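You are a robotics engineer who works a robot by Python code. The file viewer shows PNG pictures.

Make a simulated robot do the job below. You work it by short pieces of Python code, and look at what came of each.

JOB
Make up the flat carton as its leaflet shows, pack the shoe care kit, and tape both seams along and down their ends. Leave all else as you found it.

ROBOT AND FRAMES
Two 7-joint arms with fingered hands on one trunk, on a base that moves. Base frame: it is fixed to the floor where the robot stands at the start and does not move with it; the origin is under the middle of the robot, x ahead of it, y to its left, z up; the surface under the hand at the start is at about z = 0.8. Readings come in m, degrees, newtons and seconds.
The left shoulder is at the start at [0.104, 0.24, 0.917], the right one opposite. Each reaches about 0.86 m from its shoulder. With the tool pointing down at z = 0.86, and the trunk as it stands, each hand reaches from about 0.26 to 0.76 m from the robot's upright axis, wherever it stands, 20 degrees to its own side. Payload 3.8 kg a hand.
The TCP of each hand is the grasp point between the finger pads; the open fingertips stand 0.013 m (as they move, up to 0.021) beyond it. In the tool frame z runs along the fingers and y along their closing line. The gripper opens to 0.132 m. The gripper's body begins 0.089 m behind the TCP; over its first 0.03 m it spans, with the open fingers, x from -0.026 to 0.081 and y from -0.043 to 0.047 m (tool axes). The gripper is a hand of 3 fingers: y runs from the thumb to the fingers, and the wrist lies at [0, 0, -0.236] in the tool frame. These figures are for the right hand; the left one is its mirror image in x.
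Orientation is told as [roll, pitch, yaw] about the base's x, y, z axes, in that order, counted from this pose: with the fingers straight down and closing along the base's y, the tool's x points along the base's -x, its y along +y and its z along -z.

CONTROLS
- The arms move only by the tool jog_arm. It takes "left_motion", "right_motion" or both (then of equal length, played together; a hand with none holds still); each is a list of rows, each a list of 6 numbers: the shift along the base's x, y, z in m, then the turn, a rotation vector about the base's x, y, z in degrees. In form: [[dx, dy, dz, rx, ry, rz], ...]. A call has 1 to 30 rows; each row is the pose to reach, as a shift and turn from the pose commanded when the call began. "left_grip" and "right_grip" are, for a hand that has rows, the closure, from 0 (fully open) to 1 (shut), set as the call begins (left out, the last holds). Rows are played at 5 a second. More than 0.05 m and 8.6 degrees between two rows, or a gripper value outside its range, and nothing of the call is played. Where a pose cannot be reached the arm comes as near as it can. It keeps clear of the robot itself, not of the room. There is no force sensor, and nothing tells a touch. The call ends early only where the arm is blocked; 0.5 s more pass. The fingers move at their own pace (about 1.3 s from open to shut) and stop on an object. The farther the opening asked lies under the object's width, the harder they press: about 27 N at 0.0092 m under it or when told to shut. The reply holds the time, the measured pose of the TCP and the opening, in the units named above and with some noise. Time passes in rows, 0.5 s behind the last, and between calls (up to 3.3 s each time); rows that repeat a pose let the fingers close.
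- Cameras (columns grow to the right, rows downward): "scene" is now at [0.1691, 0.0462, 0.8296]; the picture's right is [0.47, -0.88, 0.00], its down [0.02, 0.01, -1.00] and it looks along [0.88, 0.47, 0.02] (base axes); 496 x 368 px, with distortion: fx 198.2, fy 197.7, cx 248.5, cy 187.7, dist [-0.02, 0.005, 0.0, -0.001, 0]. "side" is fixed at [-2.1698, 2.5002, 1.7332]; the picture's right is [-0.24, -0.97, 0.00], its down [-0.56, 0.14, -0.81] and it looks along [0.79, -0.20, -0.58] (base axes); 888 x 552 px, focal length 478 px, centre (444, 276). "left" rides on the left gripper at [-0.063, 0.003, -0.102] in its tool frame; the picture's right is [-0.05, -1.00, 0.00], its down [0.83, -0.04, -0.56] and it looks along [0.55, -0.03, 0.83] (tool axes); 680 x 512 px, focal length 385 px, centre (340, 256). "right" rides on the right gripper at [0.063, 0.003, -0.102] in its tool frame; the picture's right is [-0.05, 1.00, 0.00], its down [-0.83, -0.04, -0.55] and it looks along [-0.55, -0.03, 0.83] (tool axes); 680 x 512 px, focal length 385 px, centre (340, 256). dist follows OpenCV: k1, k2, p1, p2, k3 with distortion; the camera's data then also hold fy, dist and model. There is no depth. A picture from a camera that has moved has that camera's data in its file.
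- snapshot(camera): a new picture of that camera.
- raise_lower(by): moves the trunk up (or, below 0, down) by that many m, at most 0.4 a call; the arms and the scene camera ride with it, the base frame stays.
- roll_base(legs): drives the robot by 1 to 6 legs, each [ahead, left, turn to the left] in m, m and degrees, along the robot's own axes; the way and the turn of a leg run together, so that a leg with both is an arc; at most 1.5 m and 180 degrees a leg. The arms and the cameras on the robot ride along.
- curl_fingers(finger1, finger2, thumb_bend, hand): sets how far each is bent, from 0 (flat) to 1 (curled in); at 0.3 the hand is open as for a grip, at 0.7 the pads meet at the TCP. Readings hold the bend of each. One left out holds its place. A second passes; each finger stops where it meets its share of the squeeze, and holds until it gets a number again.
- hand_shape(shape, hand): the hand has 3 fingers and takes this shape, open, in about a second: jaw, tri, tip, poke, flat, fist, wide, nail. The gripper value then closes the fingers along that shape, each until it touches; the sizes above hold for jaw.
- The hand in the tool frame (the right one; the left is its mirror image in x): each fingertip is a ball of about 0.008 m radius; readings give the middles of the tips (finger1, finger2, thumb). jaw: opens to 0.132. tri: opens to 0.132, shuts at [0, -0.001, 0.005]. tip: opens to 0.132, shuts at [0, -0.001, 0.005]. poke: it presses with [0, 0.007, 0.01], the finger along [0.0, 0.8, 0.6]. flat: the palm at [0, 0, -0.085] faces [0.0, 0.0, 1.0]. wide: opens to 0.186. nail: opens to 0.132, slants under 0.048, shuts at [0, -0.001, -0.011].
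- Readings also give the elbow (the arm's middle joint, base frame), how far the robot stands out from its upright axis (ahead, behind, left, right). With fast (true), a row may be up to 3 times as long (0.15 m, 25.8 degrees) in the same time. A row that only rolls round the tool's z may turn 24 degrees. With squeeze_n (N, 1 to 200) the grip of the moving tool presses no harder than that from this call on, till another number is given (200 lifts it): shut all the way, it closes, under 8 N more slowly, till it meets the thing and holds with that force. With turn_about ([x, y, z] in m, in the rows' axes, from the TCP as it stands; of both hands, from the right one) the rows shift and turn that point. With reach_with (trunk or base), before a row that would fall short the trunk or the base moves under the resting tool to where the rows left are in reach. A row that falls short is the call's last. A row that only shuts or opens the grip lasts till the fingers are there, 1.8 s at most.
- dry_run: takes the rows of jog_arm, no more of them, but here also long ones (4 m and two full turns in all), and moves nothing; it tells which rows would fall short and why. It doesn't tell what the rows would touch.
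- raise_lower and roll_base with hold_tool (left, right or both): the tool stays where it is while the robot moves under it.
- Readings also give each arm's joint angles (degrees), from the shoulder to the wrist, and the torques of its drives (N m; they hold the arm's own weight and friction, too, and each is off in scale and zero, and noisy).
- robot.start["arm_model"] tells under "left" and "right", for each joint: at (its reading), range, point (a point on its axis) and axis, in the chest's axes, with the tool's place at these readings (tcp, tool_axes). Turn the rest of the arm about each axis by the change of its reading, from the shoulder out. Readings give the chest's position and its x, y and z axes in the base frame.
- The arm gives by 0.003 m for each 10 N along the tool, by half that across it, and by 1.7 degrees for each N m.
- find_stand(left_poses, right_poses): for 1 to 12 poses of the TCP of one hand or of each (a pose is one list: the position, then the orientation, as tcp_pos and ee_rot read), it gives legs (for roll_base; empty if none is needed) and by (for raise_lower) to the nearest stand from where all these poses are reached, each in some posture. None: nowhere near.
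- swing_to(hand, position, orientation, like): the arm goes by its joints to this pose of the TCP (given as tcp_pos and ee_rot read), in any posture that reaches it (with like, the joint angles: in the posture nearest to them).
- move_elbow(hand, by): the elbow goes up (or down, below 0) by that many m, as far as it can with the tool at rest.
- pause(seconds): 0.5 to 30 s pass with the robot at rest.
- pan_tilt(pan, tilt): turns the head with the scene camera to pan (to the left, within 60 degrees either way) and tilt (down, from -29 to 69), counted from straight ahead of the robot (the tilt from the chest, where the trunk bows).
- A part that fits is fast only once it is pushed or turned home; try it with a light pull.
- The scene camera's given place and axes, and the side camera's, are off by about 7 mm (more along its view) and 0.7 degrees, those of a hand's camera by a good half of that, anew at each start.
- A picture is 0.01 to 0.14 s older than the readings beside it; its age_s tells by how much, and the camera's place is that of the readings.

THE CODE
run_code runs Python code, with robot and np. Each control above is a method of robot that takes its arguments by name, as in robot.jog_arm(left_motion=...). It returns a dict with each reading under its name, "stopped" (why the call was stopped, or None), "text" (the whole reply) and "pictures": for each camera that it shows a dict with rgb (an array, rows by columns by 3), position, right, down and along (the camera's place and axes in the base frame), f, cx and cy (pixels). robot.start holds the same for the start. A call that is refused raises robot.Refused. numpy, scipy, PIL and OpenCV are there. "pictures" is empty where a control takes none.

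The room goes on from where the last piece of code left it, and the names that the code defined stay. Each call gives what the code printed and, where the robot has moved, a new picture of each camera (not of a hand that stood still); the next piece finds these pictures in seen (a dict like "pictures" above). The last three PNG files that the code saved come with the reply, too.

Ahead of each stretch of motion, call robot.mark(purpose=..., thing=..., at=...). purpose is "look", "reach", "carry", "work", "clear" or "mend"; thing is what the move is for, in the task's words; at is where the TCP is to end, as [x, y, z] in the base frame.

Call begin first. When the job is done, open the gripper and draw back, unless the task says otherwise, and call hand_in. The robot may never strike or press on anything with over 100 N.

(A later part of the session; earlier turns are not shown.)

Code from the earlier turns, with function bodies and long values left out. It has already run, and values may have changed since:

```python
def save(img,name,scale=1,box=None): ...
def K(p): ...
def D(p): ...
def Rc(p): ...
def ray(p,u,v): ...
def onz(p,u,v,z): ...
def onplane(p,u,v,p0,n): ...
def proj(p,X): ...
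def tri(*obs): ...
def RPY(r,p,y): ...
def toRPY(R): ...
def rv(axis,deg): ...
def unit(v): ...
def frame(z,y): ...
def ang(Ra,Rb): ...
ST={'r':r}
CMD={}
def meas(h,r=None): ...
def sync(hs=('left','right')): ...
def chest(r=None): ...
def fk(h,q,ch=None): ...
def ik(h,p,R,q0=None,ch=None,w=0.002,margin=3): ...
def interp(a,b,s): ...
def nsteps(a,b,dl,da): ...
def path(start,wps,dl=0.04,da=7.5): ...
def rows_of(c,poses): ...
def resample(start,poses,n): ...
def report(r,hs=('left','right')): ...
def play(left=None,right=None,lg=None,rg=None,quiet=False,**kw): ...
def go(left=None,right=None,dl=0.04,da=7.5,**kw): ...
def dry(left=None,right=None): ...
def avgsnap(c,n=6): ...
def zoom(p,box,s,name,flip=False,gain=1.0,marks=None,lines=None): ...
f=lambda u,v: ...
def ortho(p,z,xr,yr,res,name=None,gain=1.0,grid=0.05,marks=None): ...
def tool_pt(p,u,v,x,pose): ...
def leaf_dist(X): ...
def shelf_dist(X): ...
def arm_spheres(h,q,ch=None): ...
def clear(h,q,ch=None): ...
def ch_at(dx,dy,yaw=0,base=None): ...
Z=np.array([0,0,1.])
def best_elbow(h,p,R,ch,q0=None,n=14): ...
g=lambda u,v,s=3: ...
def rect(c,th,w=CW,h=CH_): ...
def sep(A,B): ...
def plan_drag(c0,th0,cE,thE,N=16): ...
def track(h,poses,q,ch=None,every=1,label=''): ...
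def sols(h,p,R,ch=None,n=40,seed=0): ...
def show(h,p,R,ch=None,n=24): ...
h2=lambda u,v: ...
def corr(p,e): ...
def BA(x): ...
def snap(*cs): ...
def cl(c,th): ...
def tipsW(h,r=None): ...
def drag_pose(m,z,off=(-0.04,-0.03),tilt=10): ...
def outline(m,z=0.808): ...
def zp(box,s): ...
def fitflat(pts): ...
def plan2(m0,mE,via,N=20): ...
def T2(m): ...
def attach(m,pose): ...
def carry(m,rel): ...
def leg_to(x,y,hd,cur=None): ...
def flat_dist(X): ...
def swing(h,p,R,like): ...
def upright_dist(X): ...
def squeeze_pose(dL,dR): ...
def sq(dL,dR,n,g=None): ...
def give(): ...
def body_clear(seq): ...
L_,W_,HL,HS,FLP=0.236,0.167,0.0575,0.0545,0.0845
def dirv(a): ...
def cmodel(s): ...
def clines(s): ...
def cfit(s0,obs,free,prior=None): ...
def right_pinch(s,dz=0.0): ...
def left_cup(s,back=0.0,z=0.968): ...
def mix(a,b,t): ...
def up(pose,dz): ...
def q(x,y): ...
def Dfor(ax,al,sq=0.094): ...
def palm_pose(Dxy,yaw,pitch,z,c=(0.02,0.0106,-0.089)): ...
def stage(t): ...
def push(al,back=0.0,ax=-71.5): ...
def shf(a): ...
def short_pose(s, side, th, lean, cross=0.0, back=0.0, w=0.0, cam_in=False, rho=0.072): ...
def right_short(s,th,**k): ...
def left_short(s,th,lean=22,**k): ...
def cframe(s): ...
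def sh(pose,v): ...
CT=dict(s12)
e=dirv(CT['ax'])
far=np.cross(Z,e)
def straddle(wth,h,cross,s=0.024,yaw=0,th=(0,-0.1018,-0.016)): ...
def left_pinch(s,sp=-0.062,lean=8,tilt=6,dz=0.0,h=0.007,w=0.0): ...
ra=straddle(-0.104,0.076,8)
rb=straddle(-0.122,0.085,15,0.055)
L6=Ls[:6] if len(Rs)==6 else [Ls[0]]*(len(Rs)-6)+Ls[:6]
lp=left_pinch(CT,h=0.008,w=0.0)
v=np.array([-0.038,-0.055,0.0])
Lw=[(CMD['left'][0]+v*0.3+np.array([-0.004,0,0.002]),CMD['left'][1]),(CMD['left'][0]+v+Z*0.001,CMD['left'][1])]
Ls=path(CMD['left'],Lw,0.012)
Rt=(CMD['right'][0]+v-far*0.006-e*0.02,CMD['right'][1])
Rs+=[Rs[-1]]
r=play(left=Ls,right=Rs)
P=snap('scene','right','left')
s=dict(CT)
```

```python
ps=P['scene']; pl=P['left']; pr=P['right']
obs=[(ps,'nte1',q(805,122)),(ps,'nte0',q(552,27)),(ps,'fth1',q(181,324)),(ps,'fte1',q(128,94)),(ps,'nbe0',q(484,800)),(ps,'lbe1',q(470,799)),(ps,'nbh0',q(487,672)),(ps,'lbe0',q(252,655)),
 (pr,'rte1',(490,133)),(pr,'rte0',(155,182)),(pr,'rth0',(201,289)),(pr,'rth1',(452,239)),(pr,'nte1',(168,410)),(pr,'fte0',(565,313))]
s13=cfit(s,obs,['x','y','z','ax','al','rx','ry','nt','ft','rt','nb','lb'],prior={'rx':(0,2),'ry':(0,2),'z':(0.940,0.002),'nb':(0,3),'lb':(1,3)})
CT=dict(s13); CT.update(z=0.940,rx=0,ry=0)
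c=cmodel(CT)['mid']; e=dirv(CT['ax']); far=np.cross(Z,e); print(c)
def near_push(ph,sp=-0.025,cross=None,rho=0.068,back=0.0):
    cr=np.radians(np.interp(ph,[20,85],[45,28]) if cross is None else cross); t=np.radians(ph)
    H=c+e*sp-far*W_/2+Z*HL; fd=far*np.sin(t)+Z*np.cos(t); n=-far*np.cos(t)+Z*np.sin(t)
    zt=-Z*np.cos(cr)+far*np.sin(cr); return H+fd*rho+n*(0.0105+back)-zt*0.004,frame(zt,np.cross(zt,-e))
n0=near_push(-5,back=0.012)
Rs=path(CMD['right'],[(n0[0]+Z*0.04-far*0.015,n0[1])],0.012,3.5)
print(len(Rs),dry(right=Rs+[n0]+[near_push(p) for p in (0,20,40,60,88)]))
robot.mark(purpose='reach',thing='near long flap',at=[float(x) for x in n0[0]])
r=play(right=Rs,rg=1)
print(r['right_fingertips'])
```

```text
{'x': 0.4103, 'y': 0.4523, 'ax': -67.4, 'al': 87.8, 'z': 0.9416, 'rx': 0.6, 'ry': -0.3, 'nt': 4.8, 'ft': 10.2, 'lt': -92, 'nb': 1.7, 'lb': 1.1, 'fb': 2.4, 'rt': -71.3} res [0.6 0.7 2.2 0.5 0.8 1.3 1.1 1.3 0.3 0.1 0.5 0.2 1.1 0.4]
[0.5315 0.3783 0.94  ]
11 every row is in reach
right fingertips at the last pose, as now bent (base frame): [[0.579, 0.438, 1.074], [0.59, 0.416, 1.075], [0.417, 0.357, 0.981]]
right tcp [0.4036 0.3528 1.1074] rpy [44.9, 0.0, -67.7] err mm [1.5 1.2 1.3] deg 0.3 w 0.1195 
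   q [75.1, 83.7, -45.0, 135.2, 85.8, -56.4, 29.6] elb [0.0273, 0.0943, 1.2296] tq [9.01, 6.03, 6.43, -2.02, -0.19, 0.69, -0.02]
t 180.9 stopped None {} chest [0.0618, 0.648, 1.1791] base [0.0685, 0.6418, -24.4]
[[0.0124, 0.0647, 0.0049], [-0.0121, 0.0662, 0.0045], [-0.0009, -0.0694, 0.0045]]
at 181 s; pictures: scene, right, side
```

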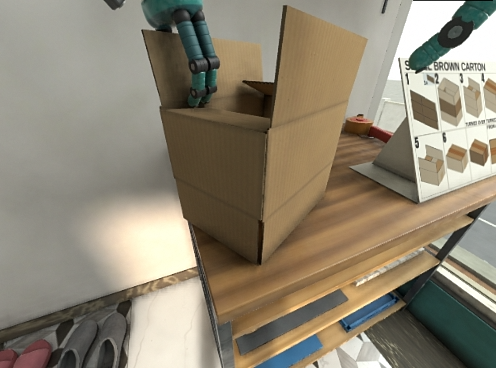

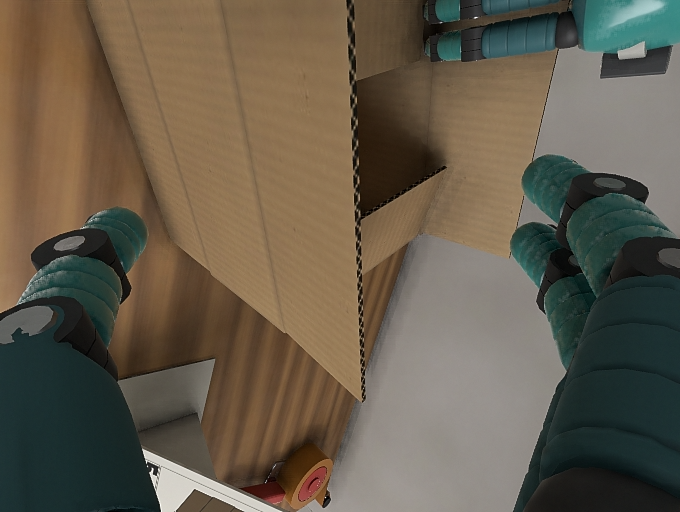

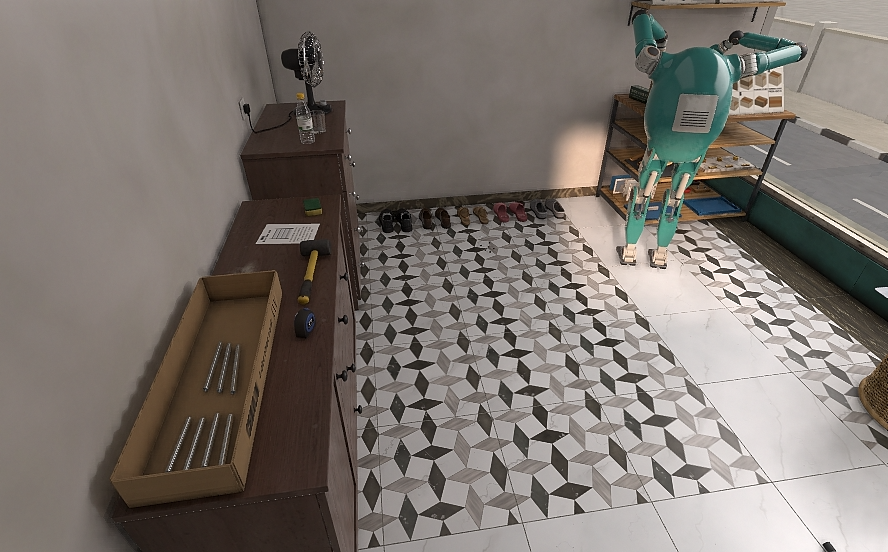

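```python
r=play(right=[CMD['right']],rg=1,quiet=True); print(r['right_fingertips'])
if r['right_gripper_width']<0.03:
    robot.mark(purpose='work',thing='fold the near long flap over',at=[float(x) for x in near_push(88)[0]])
    Rs=path(CMD['right'],[n0],0.02)+[near_push(p) for p in (-4,3,9,15,21,28)]
    r=play(right=Rs); report(r,['left'])
P=snap('scene','right','left')
s=dict(CT); s.update(nt=-28,rt=-85)
zoom(P['scene'],(100,0,420,300),3,'a.png',lines=clines(s))
zoom(P['left'],(0,0,680,512),1.4,'b.png',lines=clines(s),gain=1.3)
zoom(P['right'],(0,0,680,512),1.4,'c.png',lines=clines(s),gain=1.3)
```

```text
[[0.0122, 0.027, 0.0049], [-0.0121, 0.0276, 0.0049], [-0.0004, -0.0348, 0.0041]]
at 184 s; pictures: scene, right, side, a.png, b.png, c.png
```

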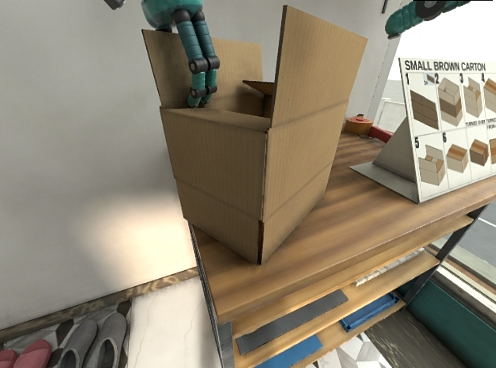

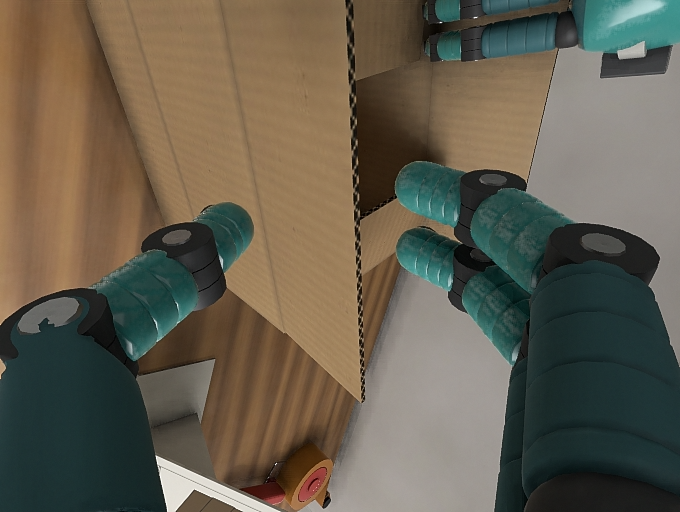

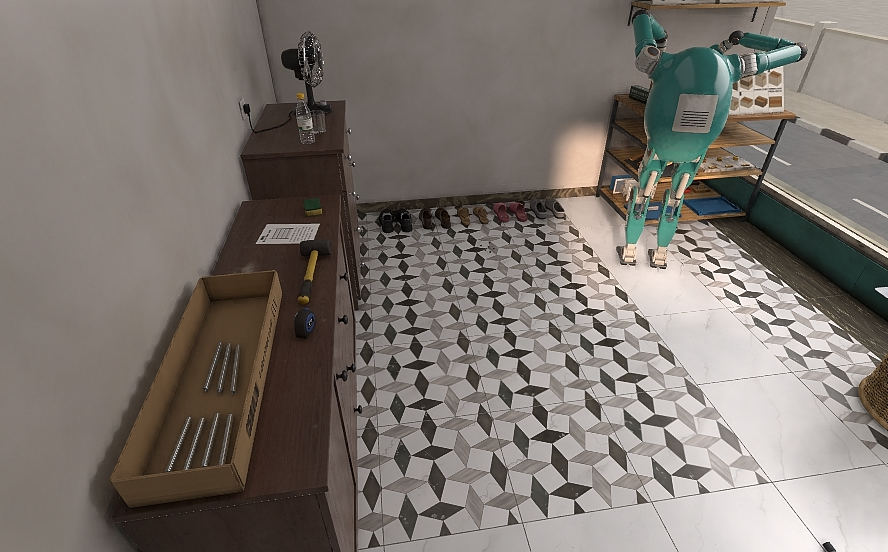

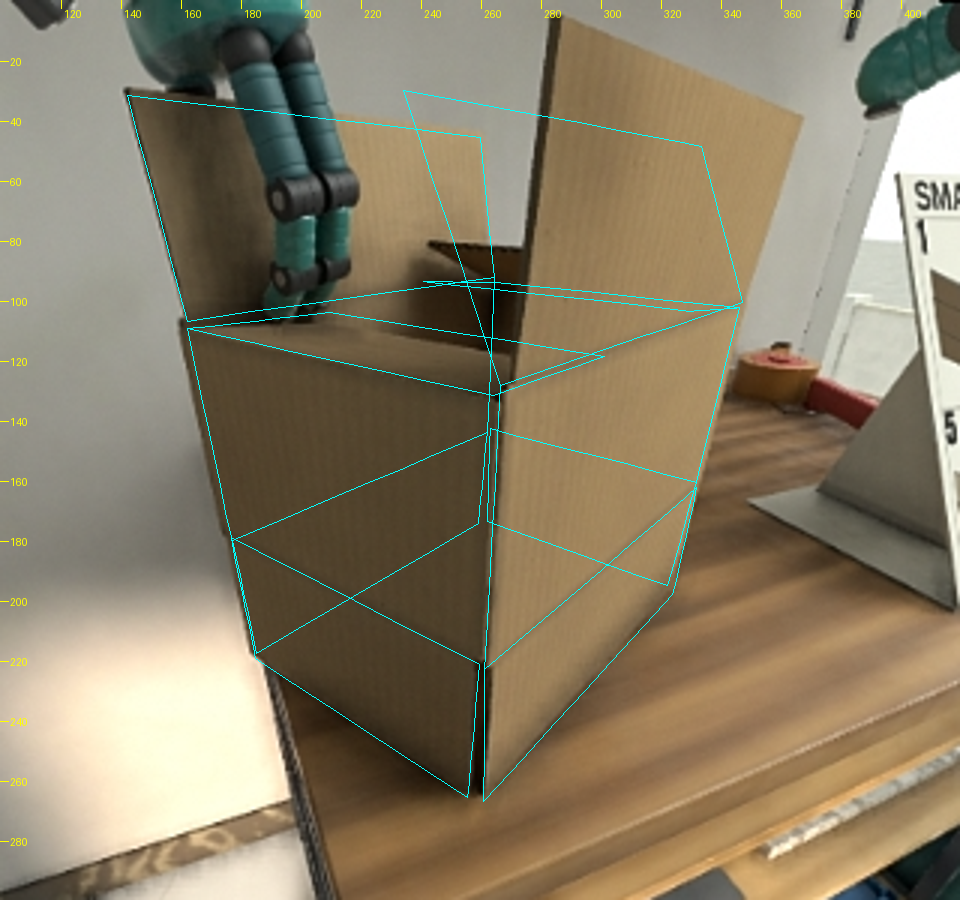

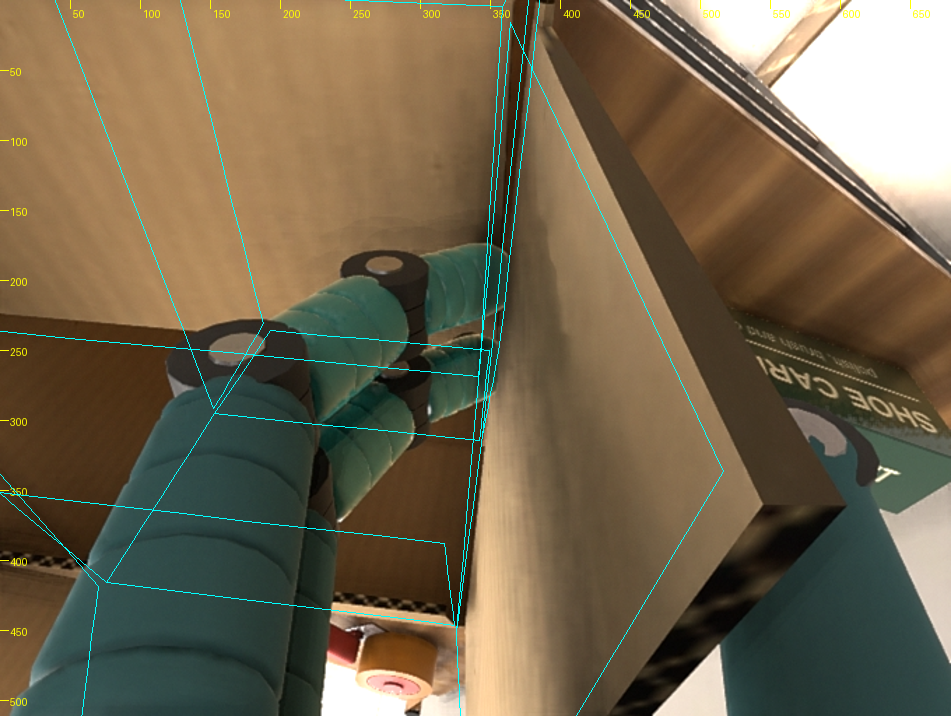

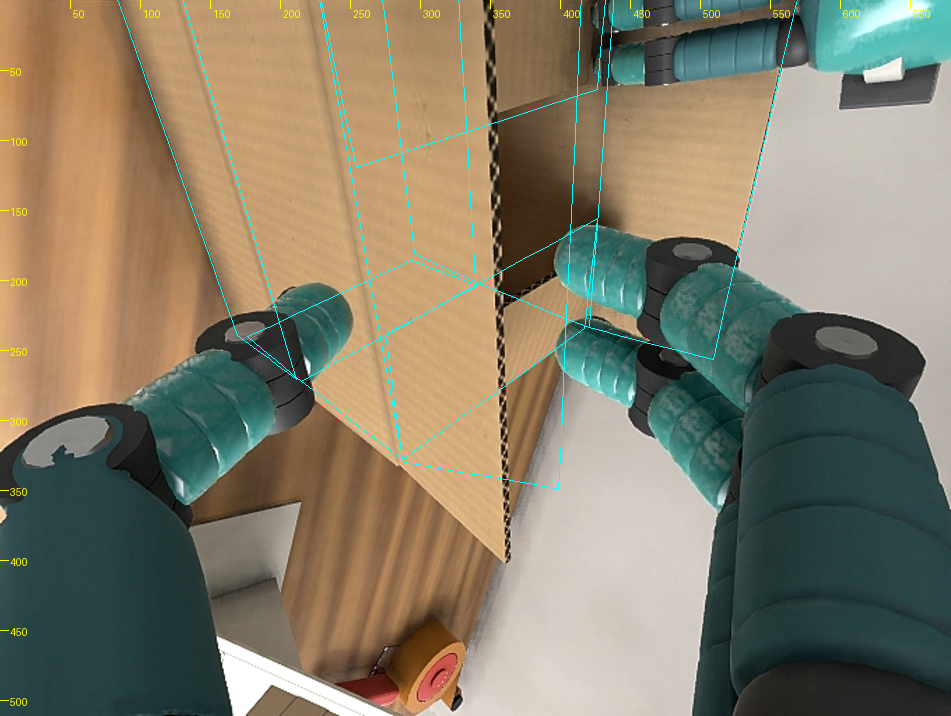

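```python
robot.mark(purpose='work',thing='fold the near long flap over',at=[float(x) for x in near_push(88)[0]])
Rs=path(CMD['right'],[(n0[0]-far*0.012+Z*0.004,n0[1])],0.01)
r=play(left=[CMD['left']]*len(Rs),right=Rs,rg=1,lg=1,squeeze_n=200); print(r['right_fingertips'],r['left_fingertips'])
if r['right_gripper_width']<0.025:
    Rs=[n0]+[near_push(p) for p in (-4,3,9,15,21,28)]
    r=play(right=Rs); report(r,['left'])
P=snap('scene','right','left')
s=dict(CT); s.update(nt=-28,rt=-85)
zoom(P['scene'],(100,0,420,300),3,'a.png',lines=clines(s))
zoom(P['left'],(0,0,680,512),1.4,'b.png',lines=clines(s),gain=1.3)
zoom(P['right'],(0,0,680,512),1.4,'c.png',lines=clines(s),gain=1.3)
```

```text
left tcp [0.5852 0.4687 1.004 ] rpy [5.9, 7.9, 114.1] err mm [-0.3 -0.3 -2.5] deg 0.1 w 0.0029 
   q [127.3, 37.1, -125.1, 77.3, -37.2, 55.0, 87.0] elb [0.4693, 0.7517, 1.3519] tq [22.64, 2.69, 6.08, -4.94, -0.01, -0.36, 0.12]
right tcp [0.4046 0.3527 1.0714] rpy [45.0, 0.1, -67.6] err mm [-0.3 -0.1  1.3] deg 0.2 w 0.0009 
   q [70.6, 82.4, -47.3, 136.5, 78.8, -53.6, 31.1] elb [0.0262, 0.0928, 1.2164] tq [9.41, 5.87, 6.17, -1.06, -0.25, 0.55, 0.01]
t 184.9 stopped None {} chest [0.0619, 0.648, 1.1791] base [0.0685, 0.6418, -24.4]
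[[0.0113, 0.0086, 0.0058], [-0.0118, 0.0087, 0.0063], [-0.0004, -0.0122, 0.0054]] [[-0.0113, 0.0041, 0.0041], [0.0119, 0.0042, 0.0047], [-0.0004, -0.0093, 0.002]]
right tcp [0.4608 0.3723 1.0681] rpy [42.9, -0.2, -67.5] err mm [-2.4 -4.7  2.7] deg 0.2 w 0.0001 
   q [78.0, 69.7, -52.5, 126.7, 75.8, -60.1, 32.0] elb [0.1009, 0.1046, 1.1975] tq [11.21, 0.32, 5.41, -0.66, -0.48, 2.19, 0.11]
t 186.8 stopped None {} chest [0.0619, 0.6477, 1.1788] base [0.0685, 0.6418, -24.4]
left tcp [0.591  0.4721 1.004 ] rpy [5.4, 7.9, 114.5] err mm [ 5.5  3.1 -2.5] deg 0.7 w 0.0035 
   q [127.3, 37.3, -125.5, 77.1, -37.6, 55.0, 87.0] elb [0.4655, 0.7541, 1.3532] tq [25.58, -0.53, 14.17, -0.2, 2.04, -0.7, 0.09]
t 186.8 stopped None {} chest [0.0619, 0.6477, 1.1788] base [0.0685, 0.6418, -24.4]
at 187 s; pictures: scene, right, left, side, a.png, b.png, c.png
```

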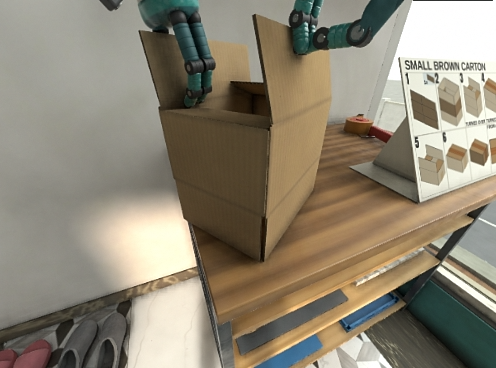

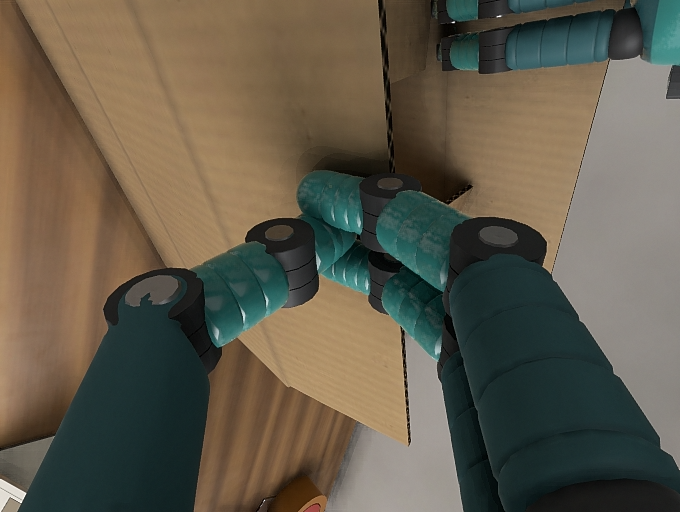

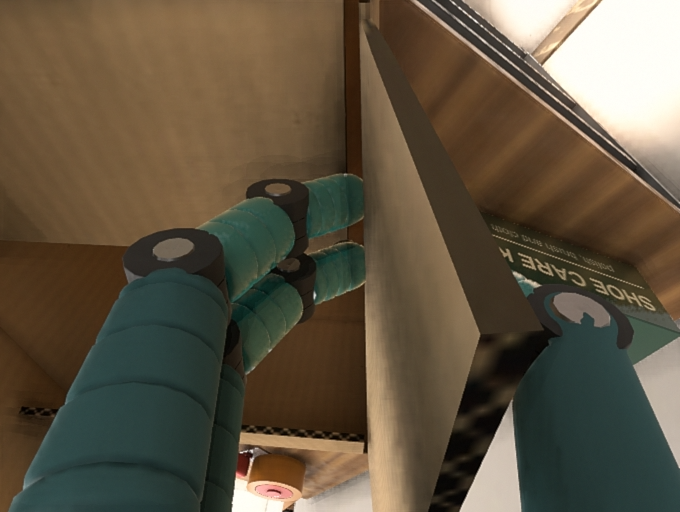

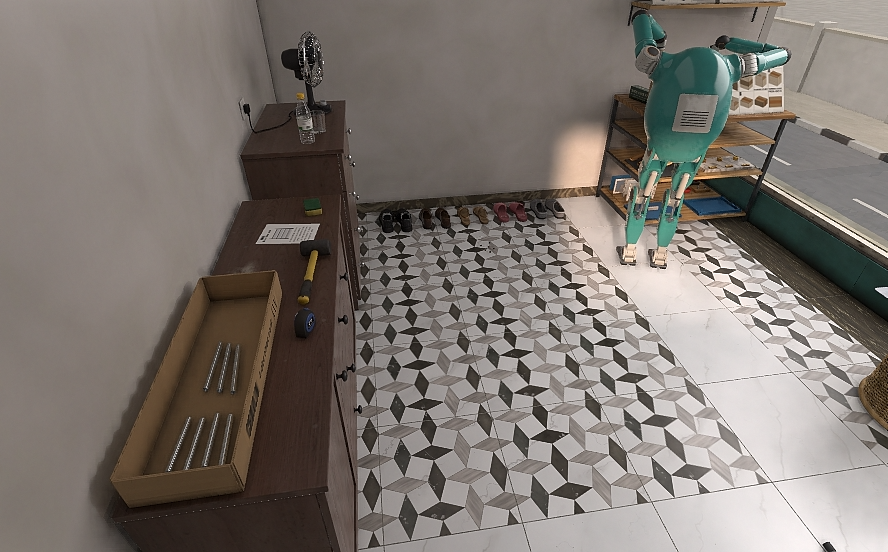

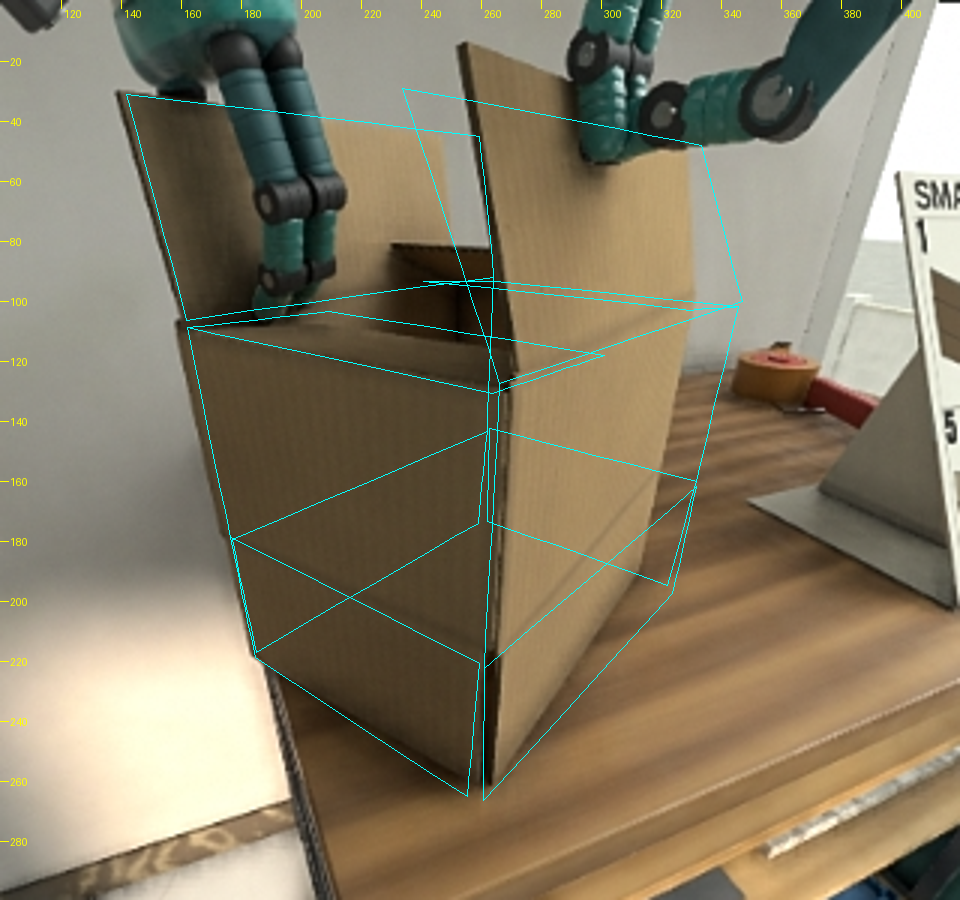

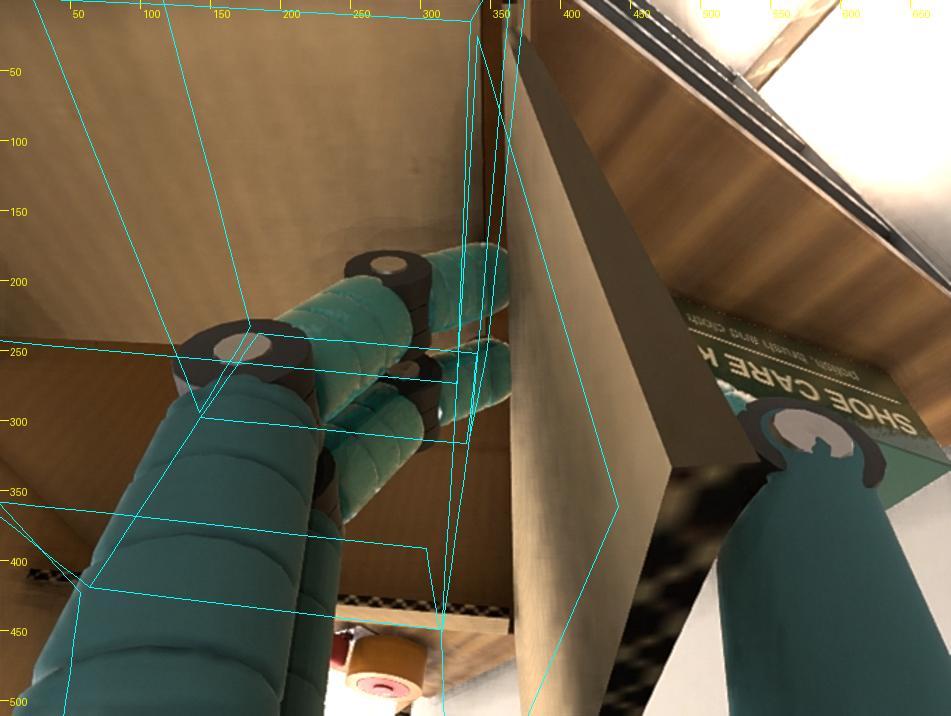

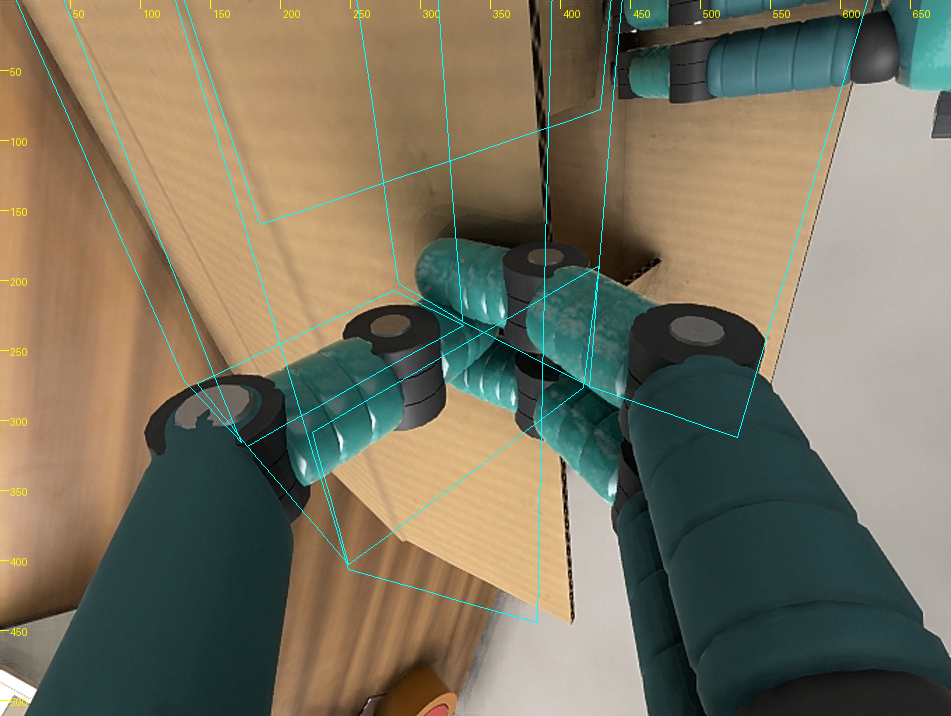

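```python
def combo(sp,w,h,cross,yaw):
    fy=dirv(CT['ax']+90+yaw); ex=dirv(CT['ax']+yaw)
    zt=-Z*np.cos(np.radians(cross))+fy*np.sin(np.radians(cross)); return c+e*sp+far*w+Z*(HL+h),frame(zt,np.cross(zt,-ex))
land=combo(0.033,-0.050,0.030,-18,-28); pre=combo(0.033,-0.052,0.125,-14,-28)
b0=near_push(5); b1=near_push(-6,back=0.006); b2=(b1[0]+Z*0.045,b1[1])
Ra=[near_push(17),b0,b1]+path(b1,[b2],0.025)
Rb=path(b2,[pre],0.03,7.5)
print(len(Rb),dry(right=Ra+Rb+path(pre,[land],0.03)))
robot.mark(purpose='mend',thing='right short flap: hold it down for the long flap',at=[float(x) for x in land[0]])
r=play(right=Ra,quiet=True)
r=play(right=Rb,rg=0.3)
print(r['right_fingertips'],r['right_bend'],r['right_shape']); report(r,['left'])
P=snap('scene','right','left')
s=dict(CT)
zoom(P['scene'],(100,0,420,300),3,'a.png',lines=clines(s))
zoom(P['left'],(0,0,680,512),1.4,'b.png',lines=clines(s),gain=1.3)
zoom(P['right'],(0,0,680,512),1.4,'c.png',lines=clines(s),gain=1.3)
```

```text
9 every row is in reach
right fingertips at the last pose, as now bent (base frame): [[0.496, 0.341, 1.028], [0.497, 0.317, 1.026], [0.496, 0.329, 1.027]]
right tcp [0.4977 0.3274 1.124 ] rpy [-14.2, -0.2, -95.5] err mm [ 1.6 -0.5  1.5] deg 0.3 w 0.1297 
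   q [112.3, 35.4, -78.3, 53.0, 110.6, -112.7, 25.1] elb [0.2671, 0.2589, 1.2974] tq [16.81, 5.97, 5.07, -1.02, -0.03, -0.06, 0.07]
t 190.6 stopped None {} chest [0.061, 0.6479, 1.1791] base [0.0685, 0.6419, -24.4]
[[0.0118, 0.0731, 0.0056], [-0.0117, 0.0732, 0.0053], [0.0003, -0.0742, 0.0043]] [0.31, 0.31, 0.31] wide
left tcp [0.5856 0.4689 1.0043] rpy [5.9, 8.0, 114.1] err mm [ 0.1 -0.1 -2.2] deg 0.0 w 0.0037 
   q [127.0, 36.8, -125.1, 77.1, -37.1, 55.0, 86.9] elb [0.4658, 0.7529, 1.3542] tq [22.91, 3.24, 6.43, -4.85, 0.07, -0.28, 0.05]
t 190.6 stopped None {} chest [0.061, 0.6479, 1.1791] base [0.0685, 0.6419, -24.4]
at 191 s; pictures: scene, right, left, side, a.png, b.png, c.png
```

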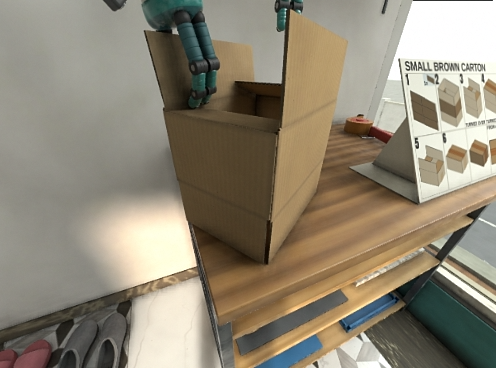

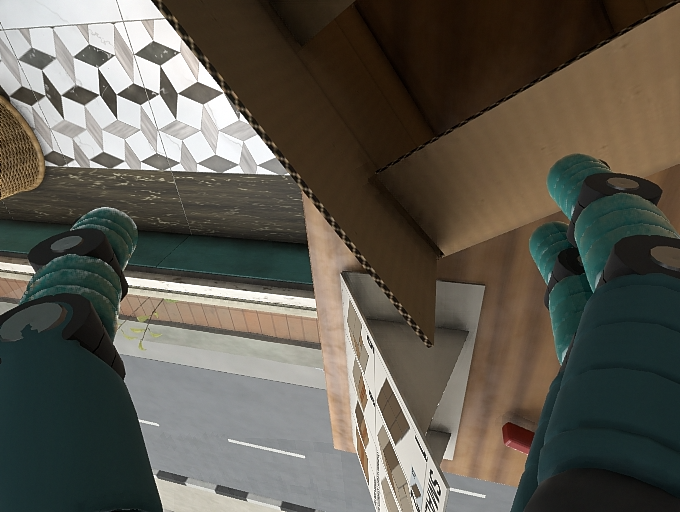

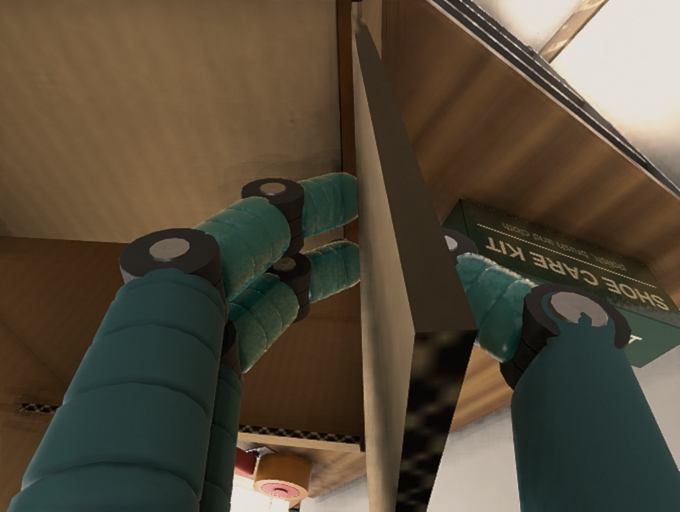

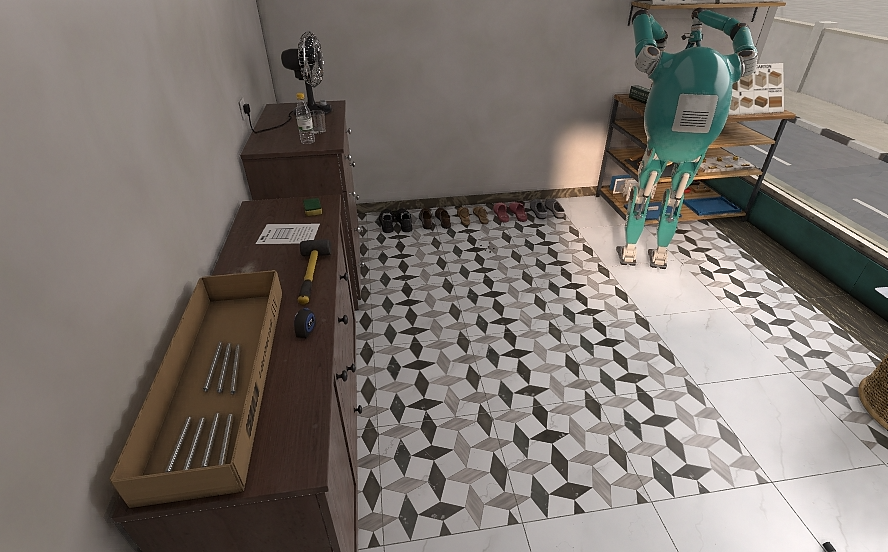

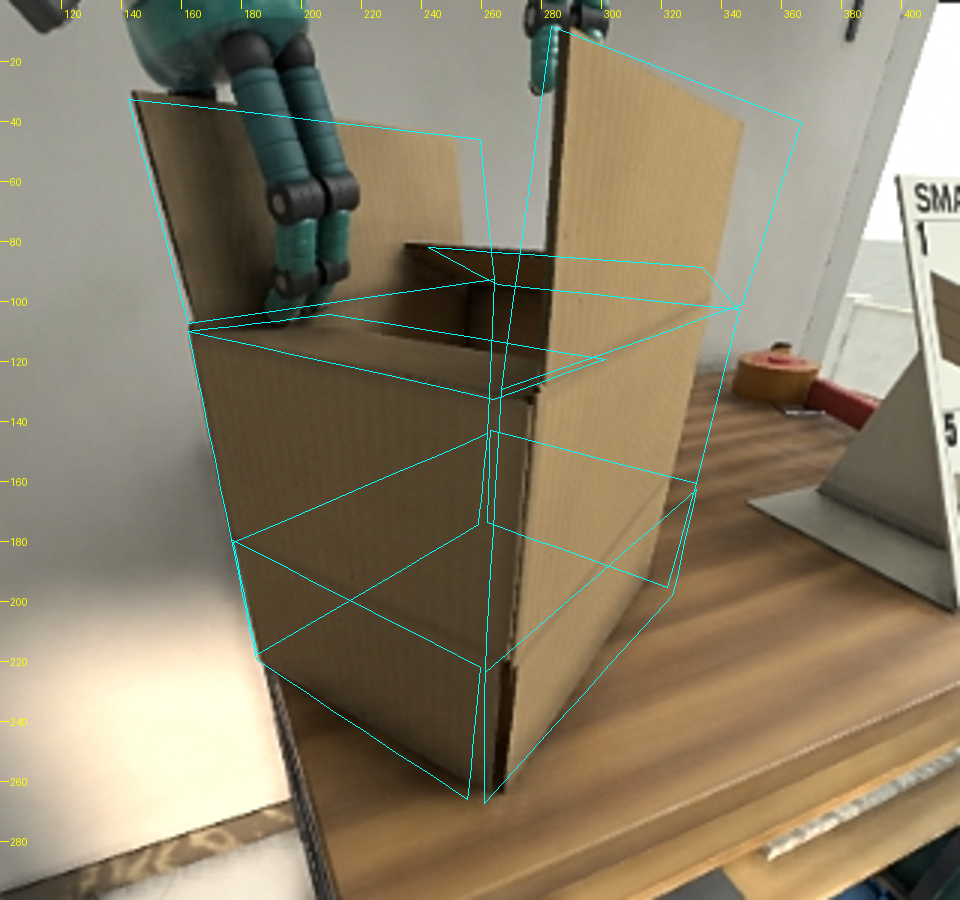

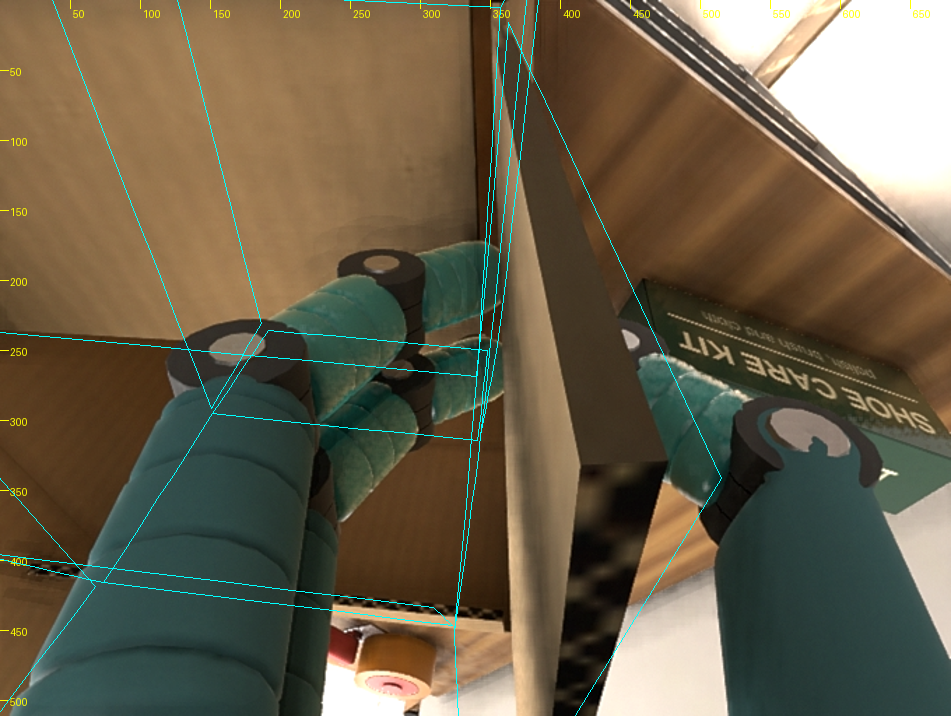

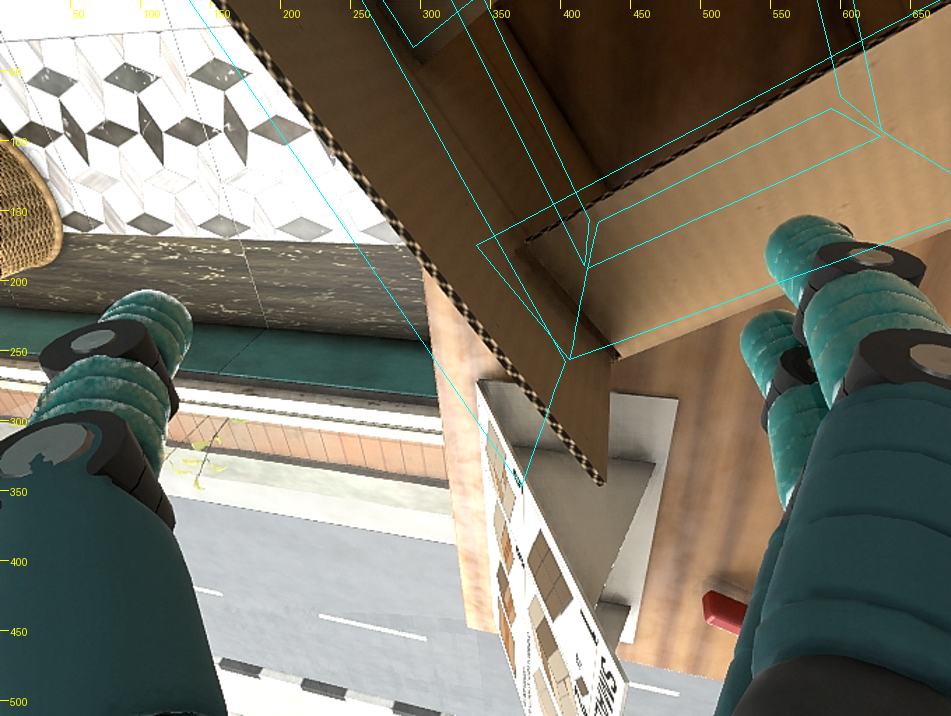

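```python
ps=P['scene']; pl=P['left']; pr=P['right']
obs=[(ps,'nte1',q(744,123)),(ps,'nte0',q(570,29)),(ps,'fth1',q(189,325)),(ps,'fte1',q(134,92)),(ps,'fte0',q(458,140)),(ps,'nbe0',q(507,792)),(ps,'lbe1',q(492,793)),(ps,'nbh0',q(515,660)),(ps,'nth0',q(542,388)),(ps,'lbe0',q(257,655)),(ps,'rte1',q(405,245)),
 (pr,'rte0',(375,173)),(pr,'rth0',(443,256)),(pr,'nte1',(430,346))]
s14=cfit(CT,obs,['x','y','z','ax','al','rx','ry','nt','ft','rt','nb','lb'],prior={'rx':(0,2),'ry':(0,2),'z':(0.940,0.002),'nb':(0,3),'lb':(1,3)})
zoom(pl,(0,0,680,512),1.4,'b.png',lines=clines(s14),gain=1.3)
zoom(pr,(0,0,680,512),1.4,'c.png',lines=clines(s14),gain=1.3)
CT=dict(s14); CT.update(z=0.940,rx=0,ry=0)
c=cmodel(CT)['mid']; e=dirv(CT['ax']); far=np.cross(Z,e); print(c)
def swh(t): return np.round([(t-c)@e,(t-c)@far,t[2]-c[2]-HL],4)
for h in ('left','right'): print(h,[swh(t) for t in tipsW(h)])
land=combo(0.033,-0.047,0.028,-18,-30)
print([swh(land[0]+land[1]@np.array(t)) for t in ST['r']['right_fingertips']]); print(dry(right=path(CMD['right'],[land])))
```

```text
{'x': 0.4082, 'y': 0.4409, 'ax': -60.1, 'al': 91.4, 'z': 0.9408, 'rx': 0.1, 'ry': -0.2, 'nt': 0.3, 'ft': 6.5, 'lt': -92, 'nb': 1.2, 'lb': 1.1, 'fb': 2.4, 'rt': -71.9} res [0.3 0.7 1.5 0.4 1.5 1.  0.3 2.1 2.  3.6 0.7 0.9 0.5 1.9]
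[0.5404 0.3784 0.94  ]
left [array([-0.0675,  0.08  ,  0.0006]), array([-0.0446,  0.0798,  0.0042]), array([-0.0543,  0.0947,  0.0025])]
right [array([0.0536, 0.0009, 0.1031]), array([ 0.0729, -0.0126,  0.1034]), array([-0.0197, -0.1218,  0.1405])]
[array([0.0567, 0.0176, 0.0001]), array([0.0771, 0.006 , 0.0003]), array([-0.0032, -0.1091,  0.0468])]
every row is in reach
right fingertips at the last pose, as now bent (base frame): [[0.585, 0.338, 0.999], [0.585, 0.314, 0.999], [0.445, 0.326, 1.046]]
at 191 s; pictures: scene, side, b.png, c.png
```

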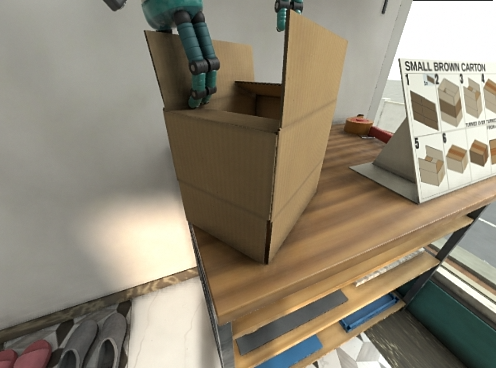

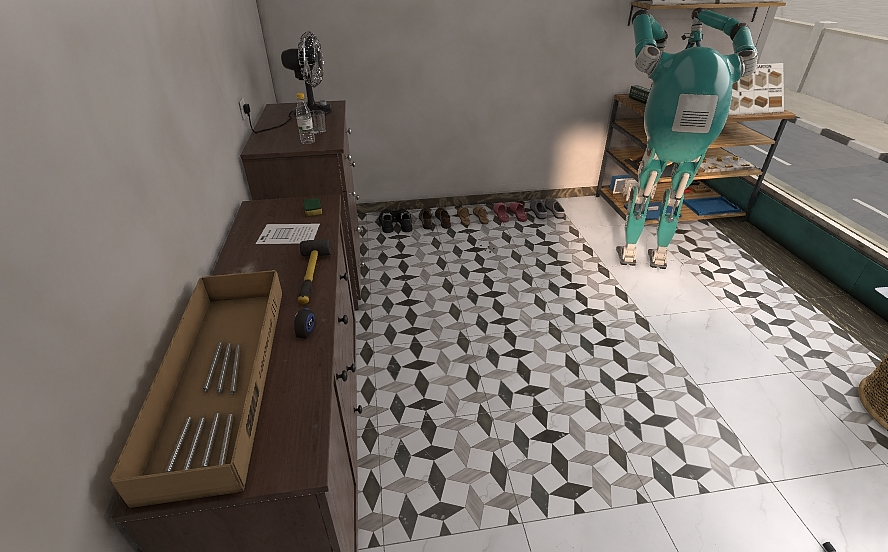

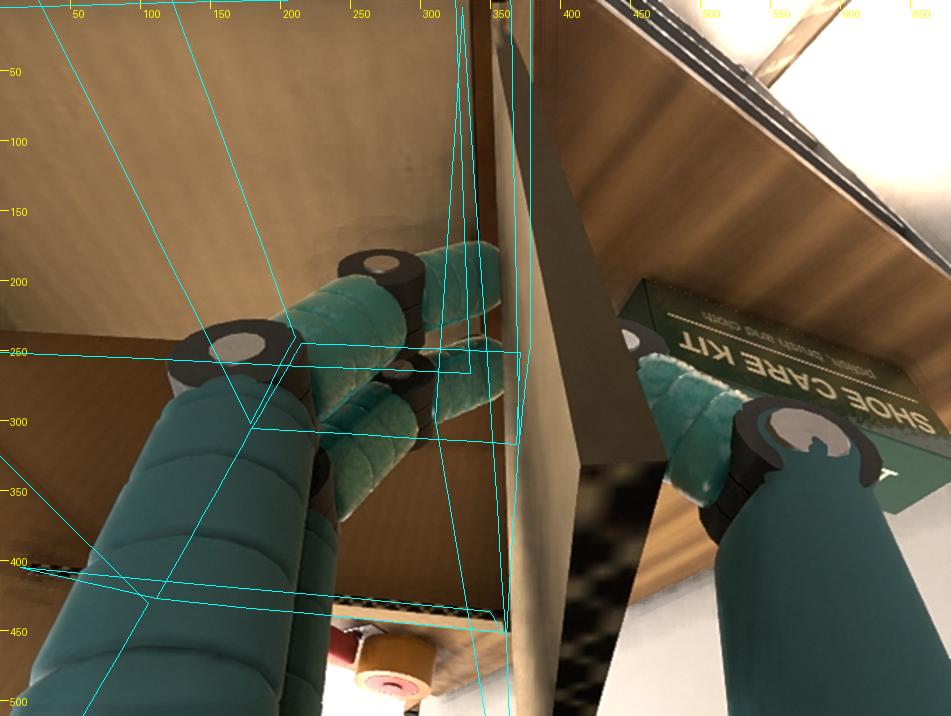

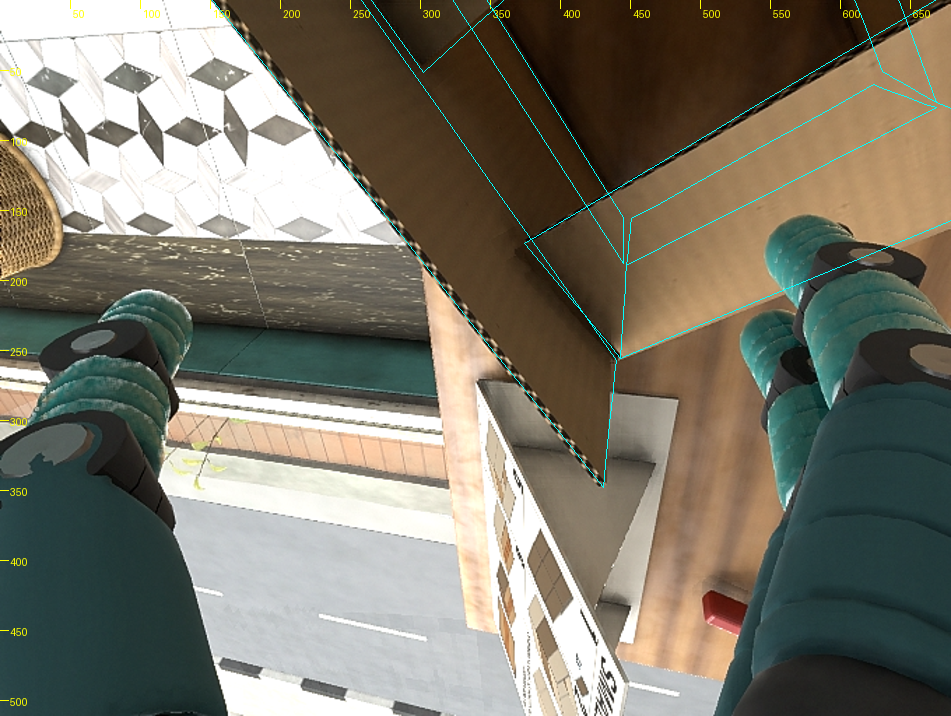

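```python
robot.mark(purpose='work',thing='hold the short flap down and fold the near long flap over',at=[float(x) for x in land[0]])
r=go(right=[land],dl=0.025)
print([swh(t) for t in tipsW('right')])
P0=snap('right')
r=robot.curl_fingers(thumb_bend=0.74,hand='right'); ST['r']=r; report(r,['left','right']); print(r['right_bend'],[swh(t) for t in tipsW('right')])
P=snap('scene','right','left')
s=dict(CT); s.update(nt=-65,rt=-95)
zoom(P['scene'],(100,0,420,300),3,'a.png',lines=clines(s))
save(P0['right'],'b.png')
zoom(P['right'],(0,0,680,512),1.4,'c.png',lines=clines(s),gain=1.3)
```

```text
right tcp [0.5154 0.3256 1.0293] rpy [-18.0, 0.1, -90.0] err mm [-0.8 -0.8  3.8] deg 0.1 w 0.1295 
   q [106.4, 27.8, -84.8, 44.8, 108.9, -107.2, 14.5] elb [0.2941, 0.2804, 1.2486] tq [14.5, 4.6, 3.52, -0.87, -0.07, 0.56, 0.0]
t 191.8 stopped None {} chest [0.0608, 0.648, 1.1788] base [0.0685, 0.6419, -24.4]
[array([0.0568, 0.0166, 0.0039]), array([0.0773, 0.0051, 0.0041]), array([-0.0028, -0.1109,  0.0515])]
left tcp [0.5855 0.4694 1.005 ] rpy [5.9, 8.0, 114.5] err mm [-0.   0.4 -1.5] deg 0.4 w 0.004 
   q [127.1, 37.0, -125.1, 77.2, -37.1, 54.9, 87.0] elb [0.4663, 0.7516, 1.3532] tq [24.06, 2.37, 7.69, -4.74, 0.27, -0.4, 0.04]
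right tcp [0.5153 0.3258 1.0283] rpy [-17.5, -0.1, -90.2] err mm [-0.9 -0.6  2.8] deg 0.5 w 0.132 
   q [106.3, 28.0, -84.8, 45.3, 108.7, -106.8, 14.9] elb [0.2905, 0.2839, 1.2485] tq [15.29, 4.8, 4.19, -0.98, 0.17, 0.44, 0.0]
t 192.9 stopped None {} chest [0.061, 0.6477, 1.1787] base [0.0685, 0.6418, -24.4]
[0.31, 0.31, 0.33] [array([0.057 , 0.0167, 0.0035]), array([0.0777, 0.0036, 0.0031]), array([-0.0033, -0.1094,  0.0504])]
at 193 s; pictures: scene, right, side, a.png, b.png, c.png
```

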